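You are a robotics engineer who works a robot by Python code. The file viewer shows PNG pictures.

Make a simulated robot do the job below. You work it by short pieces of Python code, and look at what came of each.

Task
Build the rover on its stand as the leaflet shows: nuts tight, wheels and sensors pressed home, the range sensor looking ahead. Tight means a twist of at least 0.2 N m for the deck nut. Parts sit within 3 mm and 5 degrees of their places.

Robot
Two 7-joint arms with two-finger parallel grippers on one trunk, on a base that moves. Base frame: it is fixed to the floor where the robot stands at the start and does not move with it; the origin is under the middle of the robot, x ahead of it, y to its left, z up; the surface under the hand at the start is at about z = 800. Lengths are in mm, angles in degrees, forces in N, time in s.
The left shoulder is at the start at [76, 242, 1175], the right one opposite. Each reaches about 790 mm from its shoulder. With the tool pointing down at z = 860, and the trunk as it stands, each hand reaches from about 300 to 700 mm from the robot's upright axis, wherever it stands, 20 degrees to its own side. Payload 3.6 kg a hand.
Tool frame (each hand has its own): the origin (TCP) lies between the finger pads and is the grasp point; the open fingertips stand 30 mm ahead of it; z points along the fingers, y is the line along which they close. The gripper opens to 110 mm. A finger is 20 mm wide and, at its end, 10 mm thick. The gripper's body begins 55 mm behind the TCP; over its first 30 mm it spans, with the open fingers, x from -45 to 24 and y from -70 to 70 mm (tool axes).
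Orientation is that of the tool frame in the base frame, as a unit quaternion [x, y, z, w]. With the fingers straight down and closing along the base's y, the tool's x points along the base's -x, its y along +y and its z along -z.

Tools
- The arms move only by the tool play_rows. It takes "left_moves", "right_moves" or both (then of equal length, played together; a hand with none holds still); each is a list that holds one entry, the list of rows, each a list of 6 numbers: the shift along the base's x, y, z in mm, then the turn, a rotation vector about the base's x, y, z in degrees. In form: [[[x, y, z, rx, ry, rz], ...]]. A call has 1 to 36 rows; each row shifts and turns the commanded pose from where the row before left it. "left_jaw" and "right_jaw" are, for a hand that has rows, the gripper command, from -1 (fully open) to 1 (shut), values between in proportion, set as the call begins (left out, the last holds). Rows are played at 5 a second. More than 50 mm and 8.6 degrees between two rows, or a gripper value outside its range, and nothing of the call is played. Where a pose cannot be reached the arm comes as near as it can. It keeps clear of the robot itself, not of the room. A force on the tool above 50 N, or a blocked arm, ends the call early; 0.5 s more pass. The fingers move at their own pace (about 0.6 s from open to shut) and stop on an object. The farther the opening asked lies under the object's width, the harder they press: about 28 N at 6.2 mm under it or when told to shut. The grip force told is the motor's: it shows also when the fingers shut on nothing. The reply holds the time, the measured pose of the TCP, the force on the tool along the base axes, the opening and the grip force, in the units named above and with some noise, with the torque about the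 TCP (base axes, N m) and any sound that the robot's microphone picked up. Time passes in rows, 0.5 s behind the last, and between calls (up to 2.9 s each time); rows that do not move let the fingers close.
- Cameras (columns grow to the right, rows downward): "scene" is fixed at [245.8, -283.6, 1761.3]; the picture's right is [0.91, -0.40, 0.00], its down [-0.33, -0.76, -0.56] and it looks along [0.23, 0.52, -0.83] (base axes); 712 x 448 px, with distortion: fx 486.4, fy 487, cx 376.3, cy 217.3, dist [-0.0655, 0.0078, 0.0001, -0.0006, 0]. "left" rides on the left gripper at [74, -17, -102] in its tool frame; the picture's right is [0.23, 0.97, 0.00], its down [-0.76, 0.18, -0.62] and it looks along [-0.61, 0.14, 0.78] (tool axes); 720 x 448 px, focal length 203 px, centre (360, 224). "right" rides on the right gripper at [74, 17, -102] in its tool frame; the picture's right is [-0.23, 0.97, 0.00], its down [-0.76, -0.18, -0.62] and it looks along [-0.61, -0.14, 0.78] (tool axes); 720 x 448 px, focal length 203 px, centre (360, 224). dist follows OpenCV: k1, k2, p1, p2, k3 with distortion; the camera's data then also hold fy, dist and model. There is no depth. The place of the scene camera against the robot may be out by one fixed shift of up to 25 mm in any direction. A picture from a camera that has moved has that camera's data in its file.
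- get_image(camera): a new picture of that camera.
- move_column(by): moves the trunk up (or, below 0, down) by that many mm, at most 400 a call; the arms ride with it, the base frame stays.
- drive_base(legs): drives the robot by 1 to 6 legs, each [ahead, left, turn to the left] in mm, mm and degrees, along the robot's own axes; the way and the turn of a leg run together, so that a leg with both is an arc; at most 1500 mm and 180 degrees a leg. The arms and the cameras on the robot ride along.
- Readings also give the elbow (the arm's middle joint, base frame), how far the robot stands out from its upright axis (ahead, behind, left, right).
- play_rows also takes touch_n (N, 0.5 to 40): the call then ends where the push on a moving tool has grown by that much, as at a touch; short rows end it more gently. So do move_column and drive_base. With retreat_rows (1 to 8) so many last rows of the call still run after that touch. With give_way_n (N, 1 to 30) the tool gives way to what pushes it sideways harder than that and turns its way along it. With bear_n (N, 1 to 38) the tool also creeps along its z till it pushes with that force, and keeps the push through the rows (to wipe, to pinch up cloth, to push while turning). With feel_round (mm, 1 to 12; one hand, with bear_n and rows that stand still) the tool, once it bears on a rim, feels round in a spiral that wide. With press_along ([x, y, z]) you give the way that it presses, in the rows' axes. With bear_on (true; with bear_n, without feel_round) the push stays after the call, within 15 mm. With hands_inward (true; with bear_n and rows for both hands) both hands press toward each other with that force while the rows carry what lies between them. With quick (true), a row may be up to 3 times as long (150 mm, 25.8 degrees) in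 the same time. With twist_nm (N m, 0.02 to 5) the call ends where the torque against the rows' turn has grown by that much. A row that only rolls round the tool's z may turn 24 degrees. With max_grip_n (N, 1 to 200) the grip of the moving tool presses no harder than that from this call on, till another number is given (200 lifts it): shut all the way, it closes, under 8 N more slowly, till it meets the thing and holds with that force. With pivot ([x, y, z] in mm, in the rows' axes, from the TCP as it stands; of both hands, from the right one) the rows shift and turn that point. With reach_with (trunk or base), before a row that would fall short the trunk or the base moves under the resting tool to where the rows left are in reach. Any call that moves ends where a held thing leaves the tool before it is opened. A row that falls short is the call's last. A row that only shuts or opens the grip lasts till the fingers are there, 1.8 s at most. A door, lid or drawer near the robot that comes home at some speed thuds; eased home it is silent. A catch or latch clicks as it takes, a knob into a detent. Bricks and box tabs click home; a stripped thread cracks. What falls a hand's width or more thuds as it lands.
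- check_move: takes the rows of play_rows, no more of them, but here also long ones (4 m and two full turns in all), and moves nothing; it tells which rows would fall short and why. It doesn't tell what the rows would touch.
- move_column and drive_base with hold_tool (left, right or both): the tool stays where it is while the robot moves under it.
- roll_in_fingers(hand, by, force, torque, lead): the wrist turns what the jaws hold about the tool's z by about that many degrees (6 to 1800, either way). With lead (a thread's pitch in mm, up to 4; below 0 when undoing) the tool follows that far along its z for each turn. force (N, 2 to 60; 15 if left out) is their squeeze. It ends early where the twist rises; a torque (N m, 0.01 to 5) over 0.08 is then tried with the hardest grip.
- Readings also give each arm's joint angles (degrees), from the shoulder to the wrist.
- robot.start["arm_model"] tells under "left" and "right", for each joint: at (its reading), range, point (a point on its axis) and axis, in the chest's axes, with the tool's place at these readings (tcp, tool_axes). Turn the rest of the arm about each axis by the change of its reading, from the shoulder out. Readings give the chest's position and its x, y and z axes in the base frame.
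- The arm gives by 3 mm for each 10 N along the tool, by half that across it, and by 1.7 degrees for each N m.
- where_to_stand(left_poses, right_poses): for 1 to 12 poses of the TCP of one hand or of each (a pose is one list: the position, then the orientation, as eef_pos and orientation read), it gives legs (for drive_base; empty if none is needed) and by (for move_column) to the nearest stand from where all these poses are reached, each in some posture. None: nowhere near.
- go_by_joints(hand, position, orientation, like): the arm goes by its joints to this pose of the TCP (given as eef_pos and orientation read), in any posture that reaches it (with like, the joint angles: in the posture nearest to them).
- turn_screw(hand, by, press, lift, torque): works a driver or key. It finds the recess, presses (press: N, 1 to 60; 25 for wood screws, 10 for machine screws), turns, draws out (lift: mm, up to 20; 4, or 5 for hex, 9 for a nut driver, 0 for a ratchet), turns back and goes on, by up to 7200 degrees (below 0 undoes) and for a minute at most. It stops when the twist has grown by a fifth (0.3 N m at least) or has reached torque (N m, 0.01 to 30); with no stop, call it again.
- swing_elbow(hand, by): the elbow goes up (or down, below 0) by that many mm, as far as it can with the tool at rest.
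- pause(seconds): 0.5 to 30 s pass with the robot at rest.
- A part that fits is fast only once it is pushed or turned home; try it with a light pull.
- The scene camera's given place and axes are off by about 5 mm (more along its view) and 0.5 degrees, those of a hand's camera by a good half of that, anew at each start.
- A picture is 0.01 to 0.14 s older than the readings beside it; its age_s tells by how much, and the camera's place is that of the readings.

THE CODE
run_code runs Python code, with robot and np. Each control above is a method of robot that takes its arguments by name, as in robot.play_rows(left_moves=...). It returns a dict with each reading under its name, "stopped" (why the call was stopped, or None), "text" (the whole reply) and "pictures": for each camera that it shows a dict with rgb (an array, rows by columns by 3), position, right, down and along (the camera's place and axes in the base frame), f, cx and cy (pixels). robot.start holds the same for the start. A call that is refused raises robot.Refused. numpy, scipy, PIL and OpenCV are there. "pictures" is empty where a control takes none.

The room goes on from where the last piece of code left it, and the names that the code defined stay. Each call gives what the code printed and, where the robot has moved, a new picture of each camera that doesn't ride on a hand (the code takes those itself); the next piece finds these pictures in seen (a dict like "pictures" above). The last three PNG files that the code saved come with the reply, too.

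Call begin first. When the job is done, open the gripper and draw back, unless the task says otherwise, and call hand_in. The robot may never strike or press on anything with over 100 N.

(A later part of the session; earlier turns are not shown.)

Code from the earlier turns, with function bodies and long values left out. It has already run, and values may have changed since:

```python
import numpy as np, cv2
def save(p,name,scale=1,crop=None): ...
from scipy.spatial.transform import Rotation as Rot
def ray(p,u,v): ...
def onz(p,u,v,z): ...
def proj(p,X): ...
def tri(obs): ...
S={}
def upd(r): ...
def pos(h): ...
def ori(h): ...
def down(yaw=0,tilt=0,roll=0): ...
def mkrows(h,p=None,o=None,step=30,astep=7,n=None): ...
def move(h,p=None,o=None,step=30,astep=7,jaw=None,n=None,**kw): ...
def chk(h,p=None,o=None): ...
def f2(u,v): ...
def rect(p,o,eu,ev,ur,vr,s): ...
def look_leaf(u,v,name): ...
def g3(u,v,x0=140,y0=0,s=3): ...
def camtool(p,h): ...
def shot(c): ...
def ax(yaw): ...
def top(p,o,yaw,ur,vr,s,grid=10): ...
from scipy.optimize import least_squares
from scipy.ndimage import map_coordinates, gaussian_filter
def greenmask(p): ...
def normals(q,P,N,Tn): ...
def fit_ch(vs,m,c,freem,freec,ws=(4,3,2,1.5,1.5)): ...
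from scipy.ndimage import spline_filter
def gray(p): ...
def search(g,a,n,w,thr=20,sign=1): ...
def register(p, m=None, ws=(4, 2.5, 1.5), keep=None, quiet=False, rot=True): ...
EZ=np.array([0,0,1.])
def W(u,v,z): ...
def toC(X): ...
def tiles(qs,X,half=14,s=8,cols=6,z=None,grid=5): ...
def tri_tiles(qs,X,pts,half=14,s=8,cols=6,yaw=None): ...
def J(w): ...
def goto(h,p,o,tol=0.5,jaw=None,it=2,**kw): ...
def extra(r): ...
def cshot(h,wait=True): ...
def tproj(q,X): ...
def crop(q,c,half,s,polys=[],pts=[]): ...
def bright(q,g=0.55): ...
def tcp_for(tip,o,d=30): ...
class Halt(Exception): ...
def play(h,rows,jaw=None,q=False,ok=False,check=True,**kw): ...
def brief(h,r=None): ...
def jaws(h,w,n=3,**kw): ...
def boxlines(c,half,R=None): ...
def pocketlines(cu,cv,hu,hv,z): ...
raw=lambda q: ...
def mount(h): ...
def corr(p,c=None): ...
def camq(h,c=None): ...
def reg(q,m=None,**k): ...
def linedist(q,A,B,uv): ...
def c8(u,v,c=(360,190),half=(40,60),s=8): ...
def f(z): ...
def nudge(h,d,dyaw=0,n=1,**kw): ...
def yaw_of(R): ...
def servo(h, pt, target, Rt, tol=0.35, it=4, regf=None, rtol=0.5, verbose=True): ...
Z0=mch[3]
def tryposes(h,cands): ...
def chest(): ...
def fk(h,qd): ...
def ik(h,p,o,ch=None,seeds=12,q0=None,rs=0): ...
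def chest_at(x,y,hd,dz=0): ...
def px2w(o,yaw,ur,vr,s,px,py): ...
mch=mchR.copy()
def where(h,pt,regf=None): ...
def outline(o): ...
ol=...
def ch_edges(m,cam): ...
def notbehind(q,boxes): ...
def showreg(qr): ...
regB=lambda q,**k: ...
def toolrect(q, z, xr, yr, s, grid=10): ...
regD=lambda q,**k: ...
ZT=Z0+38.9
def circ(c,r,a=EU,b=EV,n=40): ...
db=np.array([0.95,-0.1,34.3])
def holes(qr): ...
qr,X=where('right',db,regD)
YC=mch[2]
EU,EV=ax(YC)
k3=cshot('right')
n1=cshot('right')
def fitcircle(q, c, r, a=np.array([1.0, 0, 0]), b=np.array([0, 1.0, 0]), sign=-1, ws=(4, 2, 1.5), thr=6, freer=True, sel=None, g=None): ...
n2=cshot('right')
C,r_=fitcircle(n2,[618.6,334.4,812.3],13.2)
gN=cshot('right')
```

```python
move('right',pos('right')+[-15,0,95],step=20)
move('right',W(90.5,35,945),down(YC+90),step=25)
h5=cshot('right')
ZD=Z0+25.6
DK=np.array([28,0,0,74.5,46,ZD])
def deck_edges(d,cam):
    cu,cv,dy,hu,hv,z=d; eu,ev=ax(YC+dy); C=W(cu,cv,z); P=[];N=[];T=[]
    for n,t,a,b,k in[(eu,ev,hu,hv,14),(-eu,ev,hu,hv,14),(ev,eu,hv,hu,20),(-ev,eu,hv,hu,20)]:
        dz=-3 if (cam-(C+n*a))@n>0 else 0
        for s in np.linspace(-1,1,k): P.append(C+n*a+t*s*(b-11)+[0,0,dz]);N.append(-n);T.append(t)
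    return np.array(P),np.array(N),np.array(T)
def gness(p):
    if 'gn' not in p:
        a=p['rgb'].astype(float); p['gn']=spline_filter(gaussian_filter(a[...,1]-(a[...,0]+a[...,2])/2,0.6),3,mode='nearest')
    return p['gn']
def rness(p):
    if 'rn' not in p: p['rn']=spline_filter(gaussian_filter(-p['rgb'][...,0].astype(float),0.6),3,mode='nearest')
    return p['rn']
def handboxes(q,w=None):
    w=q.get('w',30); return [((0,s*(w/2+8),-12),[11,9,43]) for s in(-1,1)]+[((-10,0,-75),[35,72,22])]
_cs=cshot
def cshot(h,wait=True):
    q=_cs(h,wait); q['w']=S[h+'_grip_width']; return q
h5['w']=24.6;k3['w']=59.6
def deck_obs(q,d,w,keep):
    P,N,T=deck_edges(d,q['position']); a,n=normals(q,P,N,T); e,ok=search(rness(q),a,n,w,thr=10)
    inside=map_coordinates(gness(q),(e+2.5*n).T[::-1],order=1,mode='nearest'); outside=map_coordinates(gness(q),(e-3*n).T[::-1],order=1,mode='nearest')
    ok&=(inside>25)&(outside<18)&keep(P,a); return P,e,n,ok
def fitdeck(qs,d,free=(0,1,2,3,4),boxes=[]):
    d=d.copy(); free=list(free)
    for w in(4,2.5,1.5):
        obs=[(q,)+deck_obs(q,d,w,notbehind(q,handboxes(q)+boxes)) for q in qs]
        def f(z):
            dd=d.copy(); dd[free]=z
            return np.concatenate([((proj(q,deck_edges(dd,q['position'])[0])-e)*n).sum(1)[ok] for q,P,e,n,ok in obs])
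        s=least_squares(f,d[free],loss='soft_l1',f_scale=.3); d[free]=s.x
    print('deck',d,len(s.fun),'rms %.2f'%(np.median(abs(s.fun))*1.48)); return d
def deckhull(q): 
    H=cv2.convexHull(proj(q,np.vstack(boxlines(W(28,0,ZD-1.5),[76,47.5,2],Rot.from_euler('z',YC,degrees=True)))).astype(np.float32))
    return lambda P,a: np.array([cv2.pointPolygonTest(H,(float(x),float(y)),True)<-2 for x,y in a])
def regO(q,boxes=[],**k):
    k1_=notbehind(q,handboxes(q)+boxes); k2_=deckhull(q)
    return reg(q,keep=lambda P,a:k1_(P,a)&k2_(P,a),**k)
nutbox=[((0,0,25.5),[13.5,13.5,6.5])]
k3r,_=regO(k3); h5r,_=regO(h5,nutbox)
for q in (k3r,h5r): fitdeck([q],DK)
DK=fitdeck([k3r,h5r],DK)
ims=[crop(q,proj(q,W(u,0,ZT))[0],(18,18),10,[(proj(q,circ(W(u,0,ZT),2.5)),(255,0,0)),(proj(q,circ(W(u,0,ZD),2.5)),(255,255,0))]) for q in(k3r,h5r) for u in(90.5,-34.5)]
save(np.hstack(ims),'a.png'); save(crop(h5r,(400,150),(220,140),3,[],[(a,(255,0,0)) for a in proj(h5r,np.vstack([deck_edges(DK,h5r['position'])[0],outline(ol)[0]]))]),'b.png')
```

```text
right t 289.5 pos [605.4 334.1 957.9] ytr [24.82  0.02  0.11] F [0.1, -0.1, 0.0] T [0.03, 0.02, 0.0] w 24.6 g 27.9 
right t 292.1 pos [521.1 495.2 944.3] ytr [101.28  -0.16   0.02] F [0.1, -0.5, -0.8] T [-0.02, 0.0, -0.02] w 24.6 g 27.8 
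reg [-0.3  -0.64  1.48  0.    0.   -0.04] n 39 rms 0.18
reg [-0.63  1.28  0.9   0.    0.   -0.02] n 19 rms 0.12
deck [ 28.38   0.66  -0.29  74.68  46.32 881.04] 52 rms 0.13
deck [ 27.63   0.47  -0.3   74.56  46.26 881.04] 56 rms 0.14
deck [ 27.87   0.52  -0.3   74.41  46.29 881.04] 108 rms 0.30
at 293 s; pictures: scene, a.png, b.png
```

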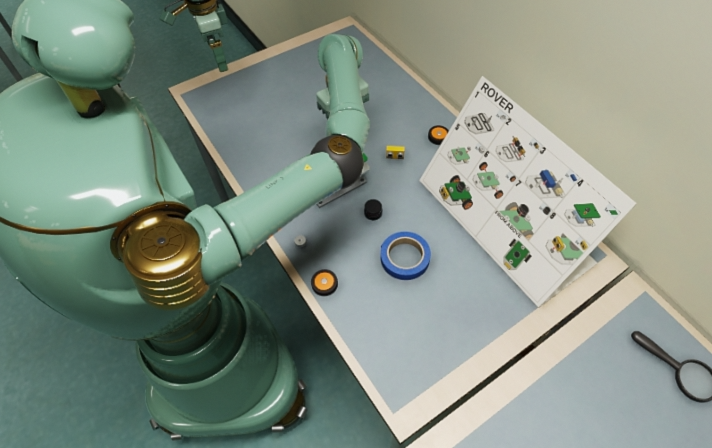

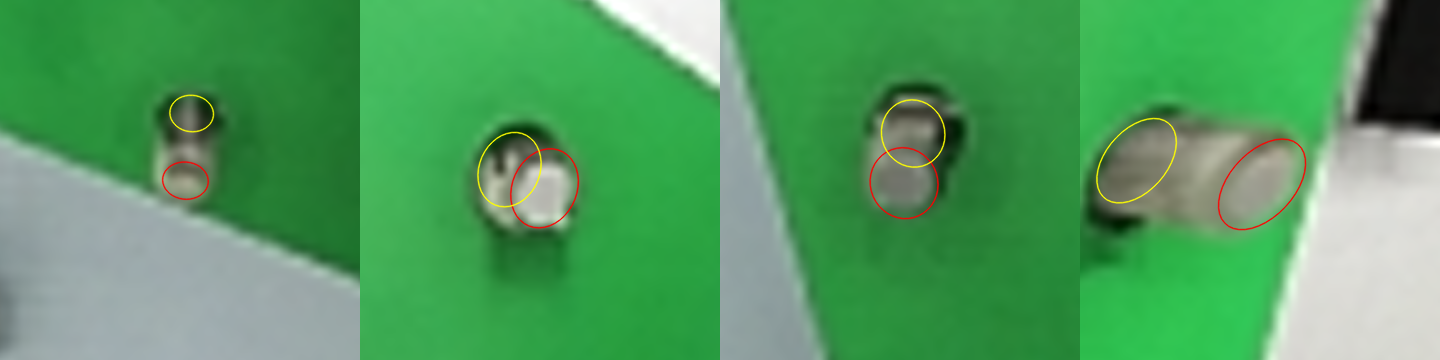

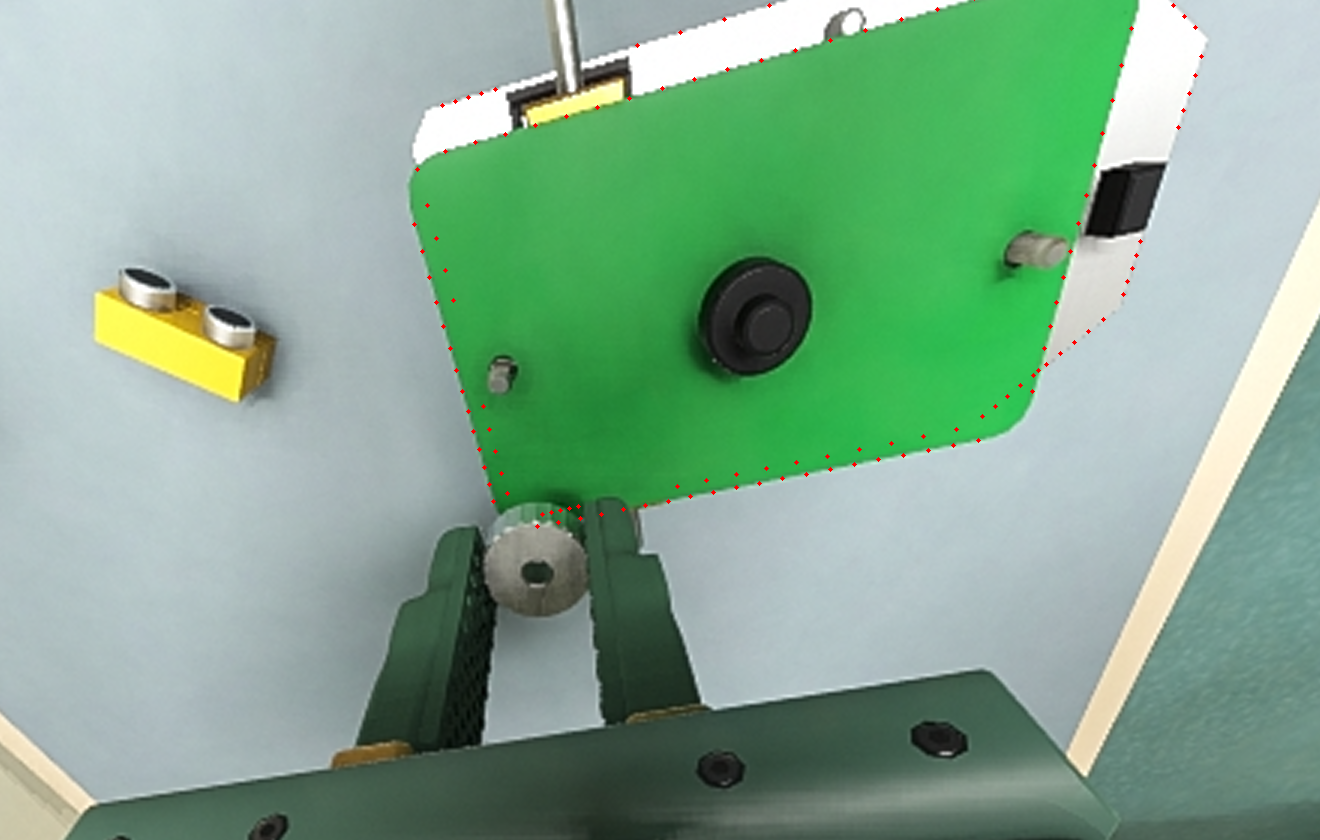

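```python
DK=np.array([27.95,0.52,-0.3,74.55,46.28,ZD])
def reg2(q0,boxes=[],quiet=False,ws=(5,3,1.5),wboxes=[]):
    z=np.zeros(6); C=W(28,0,ZD)
    def mk(z):
        q=dict(q0); Rr=Rot.from_rotvec(z[3:],degrees=True)
        q['position']=C+Rr.apply(q0['position']-C)+z[:3]; q['tcp']=C+Rr.apply(q0['tcp']-C)+z[:3]; q['rot']=Rr*q0['rot']
        for k in('right','down','along'): q[k]=Rr.apply(q0[k])
        return q
    gray(q0);rness(q0);gness(q0)
    k0=notbehind(q0,handboxes(q0)+boxes)
    Hs=[cv2.convexHull(proj(q0,np.vstack(boxlines(W(*c),h_,Rot.from_euler('z',YC,degrees=True)))).astype(np.float32)) for c,h_ in wboxes+WB]
    kp=lambda P,a:k0(P,a)&np.array([all(cv2.pointPolygonTest(H,(float(x),float(y)),True)<-2 for H in Hs) for x,y in a])
    for w in ws:
        q=mk(z); P1,e1,n1,ok1=deck_obs(q,DK,w,kp)
        P2,N,T=outline(ol); a,n2=normals(q,P2,N,T); e2,ok2=search(gray(q),a,n2,w,thr=15); ok2&=kp(P2,a)&deckhull(q)(P2,a)
        P=np.vstack([P1[ok1],P2[ok2]]);e=np.vstack([e1[ok1],e2[ok2]]);n=np.vstack([n1[ok1],n2[ok2]])
        s=least_squares(lambda z:np.r_[((proj(mk(z),P)-e)*n).sum(1),z[3:5]*6,z[5]*1.5,z[:3]*.2],z,loss='soft_l1',f_scale=.3); z=s.x
    if not quiet: print('reg',z,'n',ok1.sum(),ok2.sum(),'rms %.2f'%(np.median(abs(s.fun[:-6]))*1.48))
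    return mk(z),z
WB=[]
regN=lambda q,**k: reg2(q,nutbox,**k)
nb=np.array([-0.25,-0.4,31.5])
move('right',W(90.5,0,934),down(YC+90),step=12)
qr=servo('right',nb,W(90.5,0,ZT+2.5),down(YC+90),regf=regN,tol=0.45)
r=play('right',[[0,0,-1,0,0,0]]*16,touch_n=3,ok=True)
qr,X=where('right',nb,regN)
save(crop(qr,(360,190),(70,60),7),'a.png')
```

```text
right t 293.5 pos [529.4 462.1 936. ] ytr [101.03  -0.23   0.1 ] F [0.1, -1.1, 0.4] T [-0.01, 0.03, 0.0] w 24.6 g 28.0 
reg [-0.2   0.37 -0.45 -0.06  0.01  0.07] n 50 23 rms 0.15
  err uvz [ 1.09 -1.59 -7.69] rot [-0.19  0.05 -0.1 ]
reg [-0.11  1.21  0.92 -0.1   0.02  0.07] n 46 23 rms 0.17
  err uvz [-0.6  -0.39  0.85] rot [-0.15  0.04 -0.1 ]
reg [-0.21  1.54 -0.5  -0.07  0.01  0.05] n 46 23 rms 0.16
  err uvz [-0.58  0.31  0.36] rot [-0.18  0.04 -0.09]
reg [ 0.58  0.7   0.87 -0.11  0.01  0.06] n 47 23 rms 0.17
  err uvz [-0.31 -0.53 -0.1 ] rot [-0.14  0.04 -0.09]
reg [-0.27  0.24  1.73 -0.07  0.02  0.05] n 47 23 rms 0.16
  err uvz [ 0.35  0.03 -0.56] rot [-0.18  0.04 -0.09]
right t 298.2 pos [528.9 460.5 927.2] ytr [101.03   0.23  -0.1 ] F [-1.3, 0.2, 0.0] T [0.02, -0.02, 0.0] w 24.4 g 28.2 
   > stopped in row 6 (right hand): the force on the tool changed by as much as was asked; the commanded pose now lies on the row's line, as far along as the tool got
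right t 300.0 pos [528.9 458.5 926.2] ytr [101.04   0.47  -0.21] F [0.1, 2.1, 1.7] T [0.08, 0.01, 0.03] w 24.4 g 28.2 STOP
reg [ 0.4   2.66 -0.49 -0.2   0.02  0.08] n 46 23 rms 0.26
part at [ 90.9    0.41 894.16]
at 300 s; pictures: scene, a.png
```

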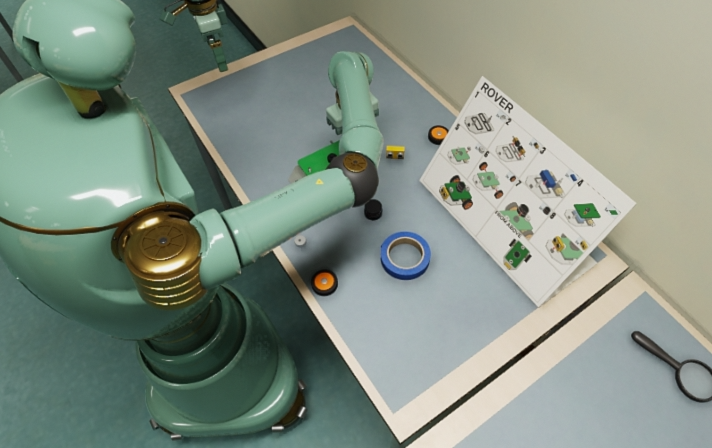

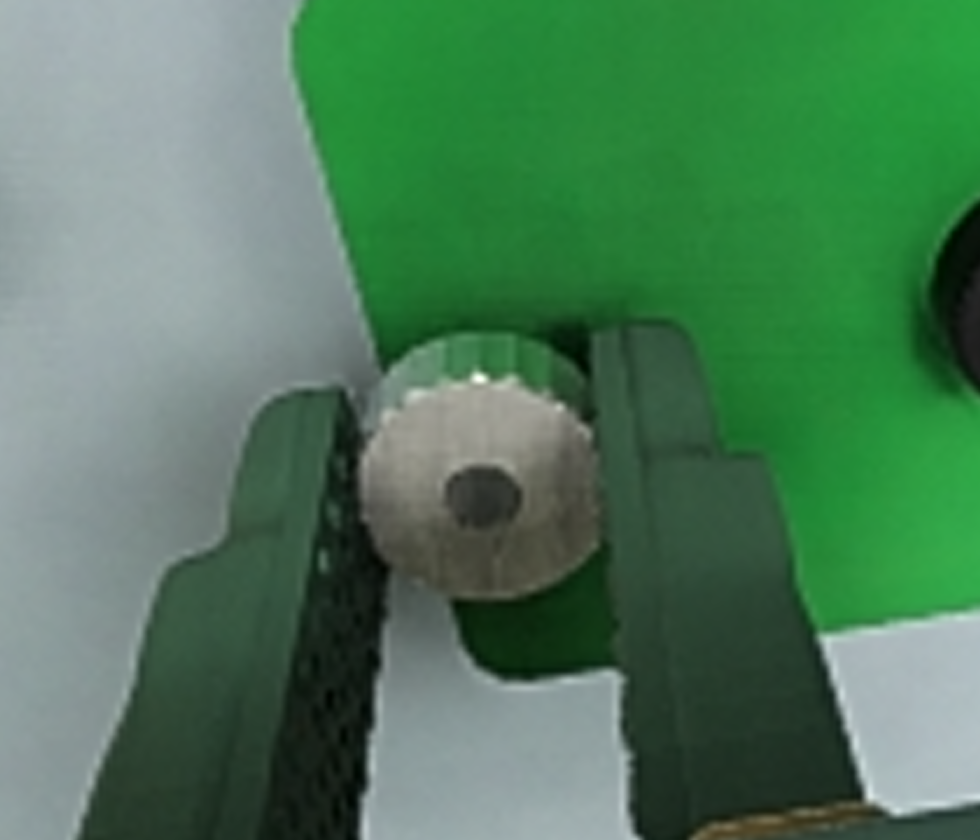

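```python
print(S['right_joint angles'])
r=play('right',[[0,0,0,0,0,-8]]*16,bear_n=3,twist_nm=0.15,ok=True)
print([l for l in r['text'].split('\n') if 'allow' in l])
qr,X=where('right',nb,regN)
save(crop(qr,(360,190),(70,60),7),'a.png')
```

```text
[89.4, 2.6, -85.3, 65.6, 114.3, -108.7, 7.9]
right t 304.1 pos [530.7 460.4 917.7] ytr [-27.18   0.28  -0.17] F [2.4, 0.8, 1.3] T [-0.02, 0.0, 0.03] w 24.4 g 27.8 
["right joints allow a turn about the tool's z of: [70.0, -310.0]"]
reg [-0.66  0.25  0.28 -0.11  0.53  0.33] n 33 21 rms 0.25
part at [ 91.02  -1.09 885.88]
at 305 s; pictures: scene, a.png
```

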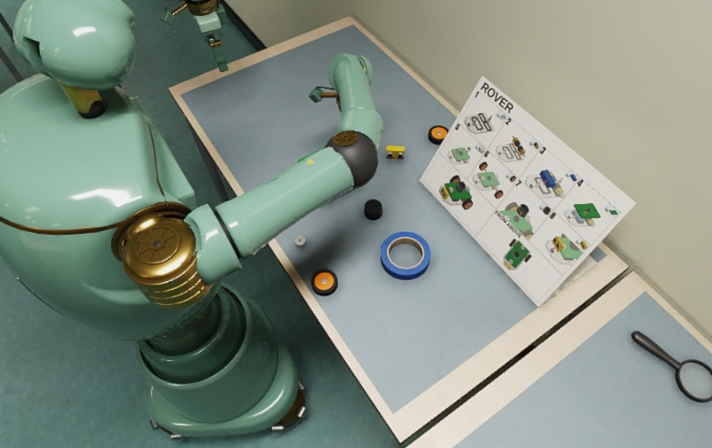

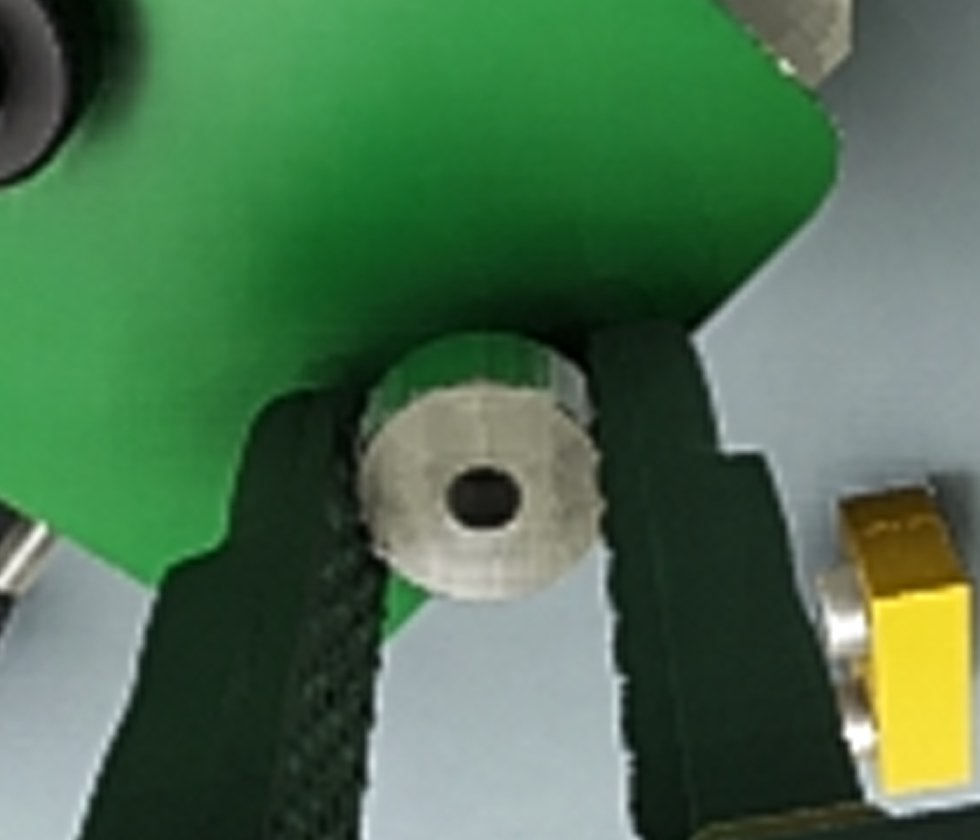

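```python
r=upd(robot.roll_in_fingers(hand='right',by=360,force=15,torque=0.3,lead=1.0)); extra(r); brief('right')
def nutz(qr,u):
    # height of the nut's top face from its hole, seen on the stud's axis
    best=[]
    C,r_=fitcircle(qr,W(u,0,NZ),4.0,EU,EV,sign=0,ws=(3,2,1.5),freer=False)
    o=qr['position']; d=C-o; A=W(u,0,0)-o; t=(A[:2]@d[:2])/(d[:2]@d[:2]); X=o+t*d
    print('nut top',toC(X)); return X[2]
NZ=897
q=cshot('right'); qr,z=regN(q); NZ=nutz(qr,90.5)
save(crop(qr,(360,190),(70,60),7,[(proj(qr,circ(W(90.5,0,NZ),r)),(255,0,0)) for r in(4,13)]),'a.png')
```

```text
> fingers rolled: 360.0
   > strokes: 3
right t 328.5 pos [529.1 459.  915.3] ytr [-27.43  -0.06  -0.25] F [0.1, 0.0, -1.1] T [0.02, 0.01, 0.05] w 39.0 g 0.1 
reg [ 1.05  1.25  1.4  -0.05  0.58  0.21] n 35 21 rms 0.29
circle [530.45 460.56 897.  ] r 4.00 n 48 rms 0.43
nut top [ 90.6    0.08 899.18]
at 329 s; pictures: scene, a.png
```

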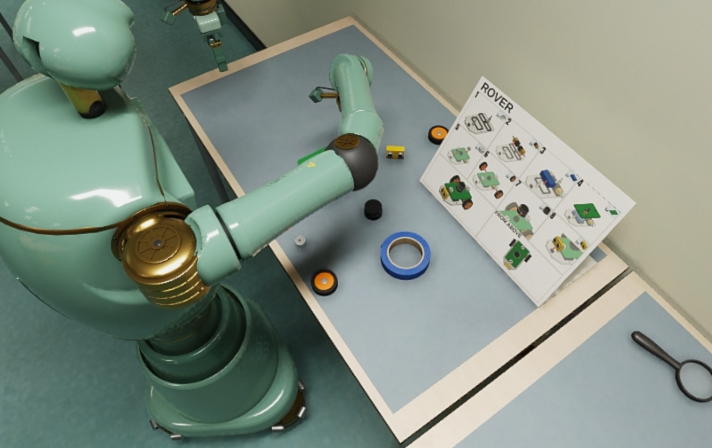

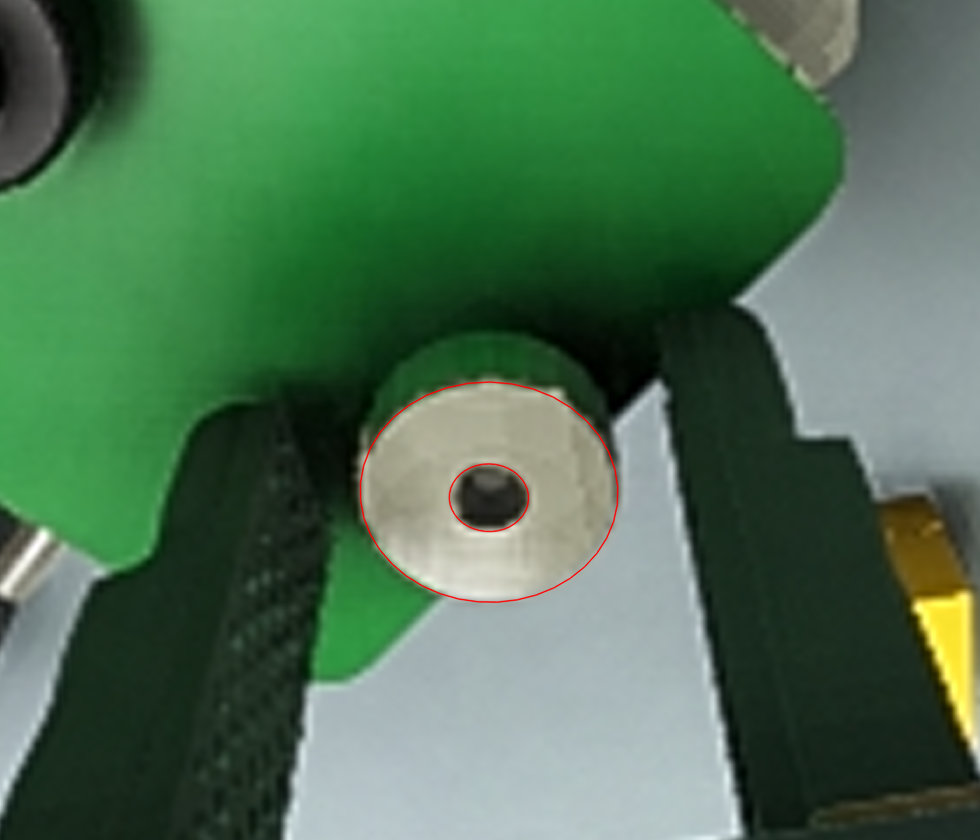

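```python
nudge('right',[0,0,1.0])
r=upd(robot.roll_in_fingers(hand='right',by=1800,force=15,torque=0.3,lead=1.0)); extra(r); brief('right')
q=cshot('right'); qr,z=regN(q); NZ=894; NZ=nutz(qr,90.5)
save(crop(qr,(360,190),(70,60),7,[(proj(qr,circ(W(90.5,0,NZ),r)),(255,0,0)) for r in(13,)]),'a.png')
```

```text
right t 329.8 pos [529. 460. 917.] ytr [-27.41  -0.06  -0.25] F [-0.2, 0.6, -0.2] T [-0.02, -0.01, -0.02] w 39.0 g 0.0 
   > fingers rolled: 1030.0
   > strokes: 8
   > stopped: it turns too hard, or the strokes slip, at about 0.25 N m
right t 402.3 pos [531.  459.8 915.5] ytr [-4.02 -1.01 -0.49] F [-0.3, -0.2, 0.0] T [0.01, -0.02, 0.01] w 38.5 g 0.0 STOP
reg [-0.6   0.97  0.4   0.12 -0.01 -0.02] n 28 10 rms 0.37
circle [530.33 460.81 894.  ] r 4.00 n 48 rms 0.29
nut top [ 90.39  -0.2  895.86]
at 403 s; pictures: scene, a.png
```

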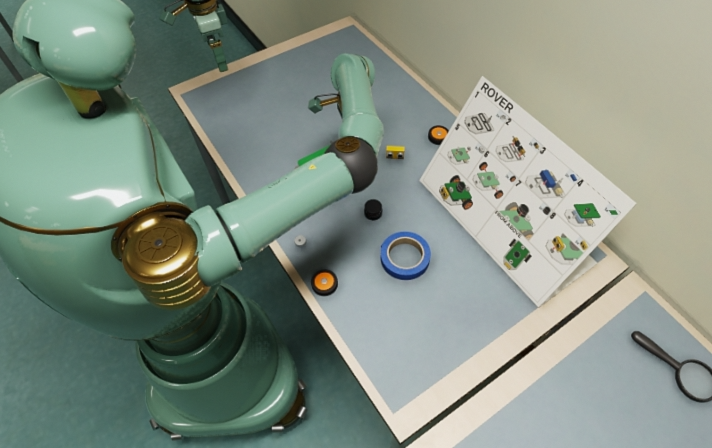

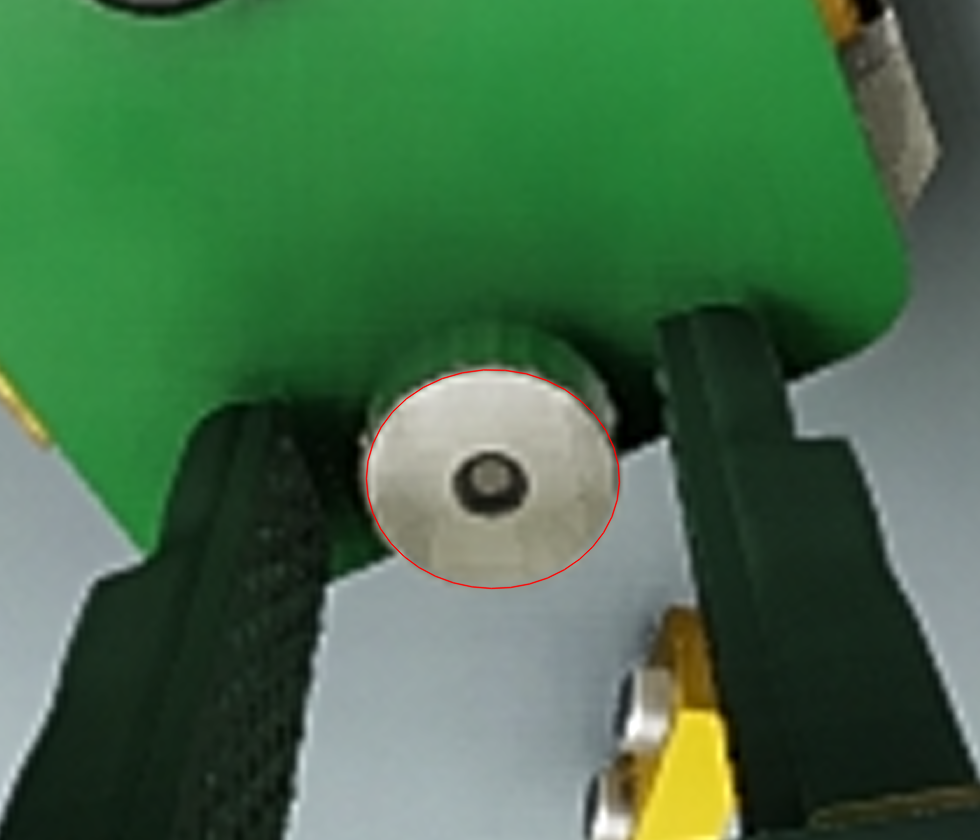

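```python
qr=servo('right',np.array([-0.25,-0.4,30]),W(90.5,0,ZD+3.5),down(10),regf=regN,tol=0.6,it=2)
jaws('right',0,max_grip_n=200)
log=[]
for i in range(10):
    r=play('right',[[0,0,0,0,0,-1.0]]*2+[[0]*6]*2,twist_nm=0.35,ok=True,q=True)
    log.append((round(yaw_of(ori('right')),1),S['right_wrist_torque'][2],S['right_contact_force']))
    print(log[-1])
    if S['right_wrist_torque'][2]>0.29 or r['stopped']: break
upd(robot.pause(seconds=1)); brief('right')
```

```text
reg [-0.62  0.96  0.41  0.15 -0.01 -0.04] n 28 10 rms 0.36
  err uvz [-0.36  1.4  -1.42] rot [ 0.39 -1.   14.05]
Traceback (most recent call last):
  File "code72", line 2, in <module>
    qr=servo('right',np.array([-0.25,-0.4,30]),W(90.5,0,ZD+3.5),down(10),regf=regN,tol=0.6,it=2)
  File "code35", line 17, in servo
    play(h,[list(np.r_[d,rv_]/n)]*n,q=True)
    ~~~~^^^^^^^^^^^^^^^^^^^^^^^^^^^^^^^^^^^
  File "code26", line 11, in play
    r=upd(robot.play_rows(**a,**kw))
          ~~~~~~~~~~~~~~~^^^^^^^^^^
Refused: row 1 steps farther than a row can; nothing moved
at 403 s; pictures: scene
```

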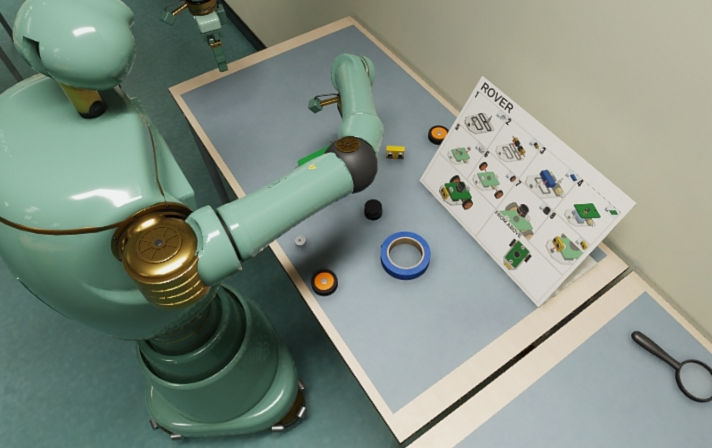

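```python
def servo(h,pt,target,Rt,tol=0.35,it=4,regf=None,rtol=0.5,verbose=True,ztol=1.0):
    for i in range(it+1):
        q=cshot(h); qr,z=(regf or reg)(q,quiet=not verbose)
        X=qr['tcp']+qr['rot'].apply(pt); dr=Rt*qr['rot'].inv(); e=np.array(target)-X
        rv_=dr.as_rotvec(degrees=True)
        print('  err uvz',np.array([e@EU,e@EV,e[2]]),'rot',rv_)
        if (np.linalg.norm(e[:2])<tol and abs(e[2])<ztol and np.linalg.norm(rv_)<rtol) or i==it: break
        if np.linalg.norm(rv_)<rtol*0.6: dr=Rot.identity(); rv_=np.zeros(3)
        d=np.array(target)-(qr['tcp']+(dr*qr['rot']).apply(pt))
        n=int(np.ceil(max(np.linalg.norm(d)/6,np.linalg.norm(rv_)/5)))
        play(h,[list(np.r_[d,rv_]/n)]*n,q=True)
    brief(h); return qr
qr=servo('right',np.array([-0.25,-0.4,30]),W(90.5,0,ZD+4),down(10),regf=regN,tol=0.7,it=2)
def torque_to(h,tq=0.29):
    jaws(h,0,max_grip_n=200)
    for i in range(14):
        r=play(h,[[0,0,0,0,0,-0.6]]*2+[[0]*6]*3,twist_nm=0.35,ok=True,q=True)
        print(round(yaw_of(ori(h)),1),S[h+'_wrist_torque'],S[h+'_contact_force'])
        if S[h+'_wrist_torque'][2]>tq or r['stopped']: break
    upd(robot.pause(seconds=1)); brief(h)
torque_to('right')
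```

```text
reg [-0.53  1.03  0.45  0.06 -0.02  0.01] n 27 10 rms 0.37
  err uvz [-0.56  1.3  -0.95] rot [ 0.48 -0.98 14.  ]
reg [-0.63  1.67  0.47  0.09 -0.03 -0.15] n 29 9 rms 0.33
  err uvz [0.34 0.26 0.63] rot [-0.08 -0.09 -0.06]
right t 405.6 pos [529.4 459.9 913.9] ytr [10.21 -0.11  0.01] F [-0.3, -0.9, -0.7] T [0.01, -0.02, 0.01] w 38.5 g 0.1 
right t 406.5 pos [529.6 459.9 914. ] ytr [10.21 -0.11  0.01] F [-0.9, -1.4, 0.0] T [-0.02, 0.04, -0.02] w 25.1 g 27.9 
9.3 [0.0, 0.05, 0.06] [-1.9, -1.1, -0.1]
7.9 [0.02, 0.0, 0.14] [2.0, -1.5, 1.6]
7.0 [0.0, 0.02, 0.04] [0.8, -0.8, -0.5]
5.6 [0.0, 0.05, 0.13] [-1.8, -2.8, -0.3]
4.4 [0.03, 0.01, 0.1] [1.3, -2.0, 0.0]
3.3 [0.0, 0.0, 0.08] [0.8, -1.8, -0.2]
2.2 [-0.15, 0.02, 0.06] [-1.2, -1.5, 0.1]
0.7 [-0.03, -0.01, 0.07] [1.5, -2.3, -0.4]
-0.1 [-0.08, 0.0, 0.09] [0.8, -3.0, 0.8]
-1.5 [-0.01, -0.01, 0.07] [0.7, -1.8, -0.1]
-2.6 [0.01, 0.09, -0.03] [-0.5, -1.6, 0.2]
-3.9 [0.1, 0.04, 0.01] [1.0, -1.8, 0.5]
-4.8 [-0.03, 0.05, 0.03] [-0.9, -0.6, 1.2]
-6.4 [-0.07, -0.09, 0.09] [2.1, 1.8, 2.6]
right t 423.3 pos [529.9 461.8 914. ] ytr [-6.54  0.01 -0.11] F [2.0, -0.4, 2.2] T [0.12, 0.01, 0.0] w 24.3 g 27.5
at 423 s; pictures: scene
```

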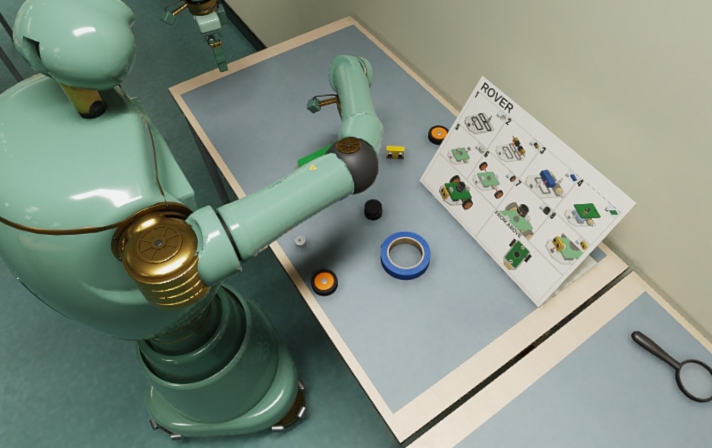

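```python
qa=cshot('right')
r=play('right',[[0,0,0,0,0,-2.0]]*15,twist_nm=0.3,ok=True)
print(r['text'])
qb=cshot('right')
def enh(im):
    g=cv2.createCLAHE(4,(4,4)).apply(cv2.cvtColor(im,cv2.COLOR_RGB2GRAY)); return np.dstack([g]*3)
ims=[toolrect(q,20,(-22,26),(-24,24),12,100) for q in(qa,qb)]
save(np.vstack([np.hstack(ims),np.hstack([enh(i) for i in ims])]),'a.png')
```

```text
> stopped in row 15 (right hand): the torque grew by the amount asked; the commanded pose is now the measured one
right t 429.4 pos [529.7 462.6 914. ] ytr [-34.08   0.14  -0.08] F [0.0, 1.6, 0.5] T [0.08, -0.11, -0.07] w 24.3 g 28.5 STOP
t: 429.4
left_eef_pos: [297.0, 785.3, 1030.2]
left_orientation: [-0.013, 1.0, -0.003, 0.001]
left_contact_force: [-0.4, -0.3, -0.5]
left_wrist_torque: [0.02, -0.04, -0.03]
left_grip_width: 109.9
left_grasp_force: 0.0
left_joint angles: [99.2, 82.4, -80.4, 123.1, 137.1, -121.1, 72.7]
left_elbow: [35.2, 899.4, 1179.8]
right_eef_pos: [529.7, 462.6, 914.0]
right_orientation: [0.293, 0.956, -0.001, 0.001]
right_contact_force: [0.0, 1.6, 0.5]
right_wrist_torque: [0.08, -0.11, -0.07]
right_grip_width: 24.3
right_grasp_force: 28.5
right_joint angles: [98.2, 1.1, -102.6, 64.4, 122.7, -93.7, 136.5]
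right_elbow: [424.8, 198.7, 1160.8]
right joints allow a turn about the tool's z of: [60.0, -320.0]
trunk travel left (down, up): [-289.0, 474.0]
robot x, y, heading: [-1.7, 338.1, 11.4]
stands out: [601.0, 289.0, 614.0, 300.0]
chest position: [55.5, 348.3, 1176.2]
chest axes: [[0.968, 0.1946, -0.1585], [-0.1971, 0.9804, -0.0004], [0.1553, 0.0316, 0.9874]]
stopped in row 15 (right hand): the torque grew by the amount asked; the commanded pose is now the measured one
at 430 s; pictures: scene, a.png
```

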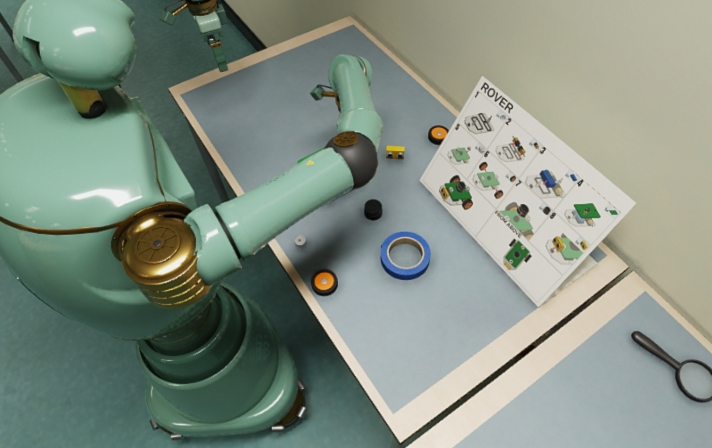

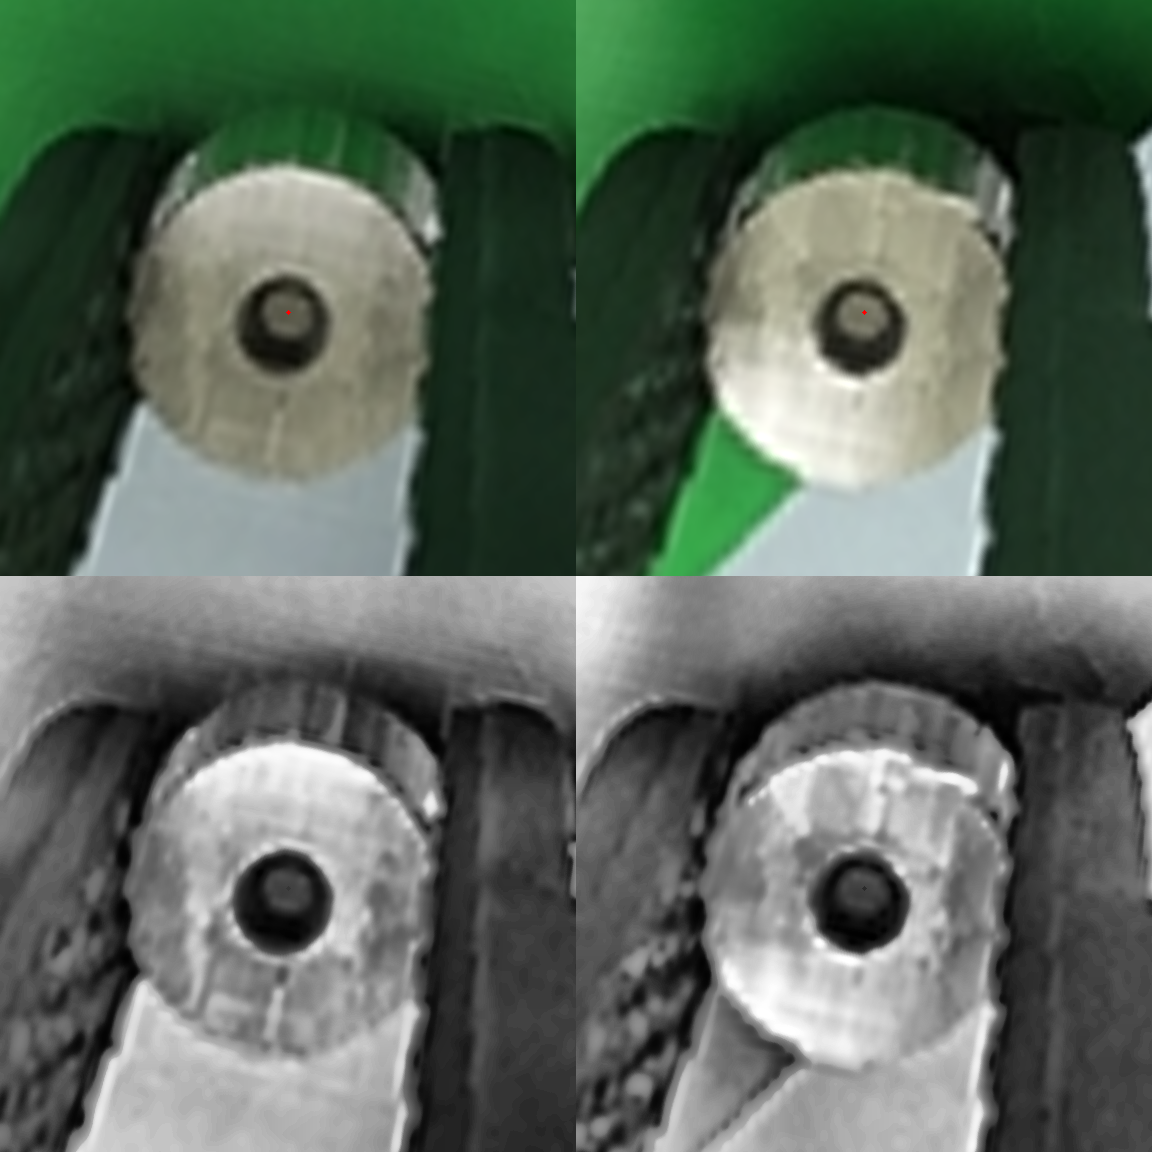

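```python
jaws('right',42)
move('right',pos('right')+[0,0,50],step=10)
move('right',[470,200,1000],down(30),step=35)
print(S['left_joint angles'])
for p,o in [(W(90,150,1020),down(-79,30)),(W(90,40,990),down(-79,75)),(W(90,0,940),down(-79,75))]:
    print([(round(a),b.round().tolist(),e.round().tolist()) for a,b,e in ik('left',p,o,q0=S['left_joint angles'],seeds=4)][:3])
r=robot.check_move(left_moves=[mkrows('left',W(90,60,1000),down(-79,75))+[[*(-30*EV+[0,0,-30]),0,0,0]]*2]); print(r['text'])
```

```text
right t 430.8 pos [529.3 460.2 916.3] ytr [-34.08   0.07  -0.22] F [1.3, 0.9, 0.4] T [0.02, -0.03, -0.03] w 42.3 g 0.1 
right t 432.2 pos [526.8 461.2 964.4] ytr [-34.08   0.07  -0.22] F [-0.3, 0.2, -0.2] T [-0.03, -0.01, -0.03] w 42.3 g 0.1 
right t 434.7 pos [468.9 199.7 999.6] ytr [30.27  0.14  0.08] F [0.6, 0.6, -0.3] T [0.04, 0.0, 0.02] w 42.3 g 0.0 
[99.2, 82.4, -80.4, 123.1, 137.1, -121.1, 72.7]
[(32, [88.0, 43.0, -71.0, 89.0, 132.0, -96.0, -18.0], [226.0, 827.0, 1135.0]), (4, [133.0, 32.0, -143.0, 89.0, -39.0, 57.0, 90.0], [233.0, 783.0, 1307.0]), (0, [135.0, -23.0, 147.0, 89.0, 46.0, 92.0, 17.0], [295.0, 533.0, 1325.0])]
[(20, [105.0, 34.0, -127.0, 83.0, 8.0, 52.0, 46.0], [264.0, 793.0, 1187.0]), (8, [71.0, 38.0, -71.0, 83.0, 156.0, -58.0, -64.0], [224.0, 803.0, 1058.0])]
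[(15, [102.0, 24.0, -132.0, 77.0, 21.0, 52.0, 35.0], [294.0, 752.0, 1167.0]), (14, [65.0, 30.0, -69.0, 77.0, 150.0, -56.0, -67.0], [236.0, 768.0, 1025.0])]
every row is in reach
at 435 s; pictures: scene
```

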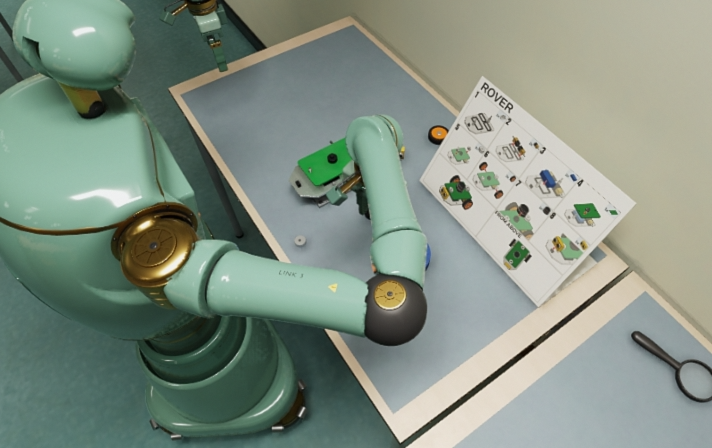

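```python
move('left',W(90,60,1000),down(-79,75),step=35,astep=6)
move('left',W(90,0,938),down(-79,75),step=12,touch_n=8)
sv=cshot('left')
def side(q,v,ur,zr,s,grid=5,flip=True):
    im=rect(q,W(0,v,0),EU,EZ,ur,zr,s).copy()
    for u in np.arange(np.ceil(ur[0]/grid)*grid,ur[1],grid):
        for z in np.arange(np.ceil(zr[0]/grid)*grid,zr[1],grid):
            cv2.circle(im,(int(round((u-ur[0])*s)),int(round((zr[1]-z)*s))),2 if z%20==0 else 1,(255,0,0) if z%20==0 else (0,160,255),-1)
    return im
save(sv['rgb'][::-1,::-1].copy()[200:448,160:600],'a.png',3); save(side(sv,0,(10,120),(845,910),12),'b.png')
```

```text
left t 438.9 pos [517.6 518.5 999.6] ytr [-79.16  75.34   0.04] F [-0.2, 0.4, -0.7] T [0.01, 0.0, -0.01] w 109.9 g 0.0 
left t 443.4 pos [530.2 462.9 939.5] ytr [-78.17  74.68  -0.66] F [-0.2, 0.2, 0.7] T [-0.01, -0.01, 0.0] w 109.9 g 0.0
at 444 s; pictures: scene, a.png, b.png
```

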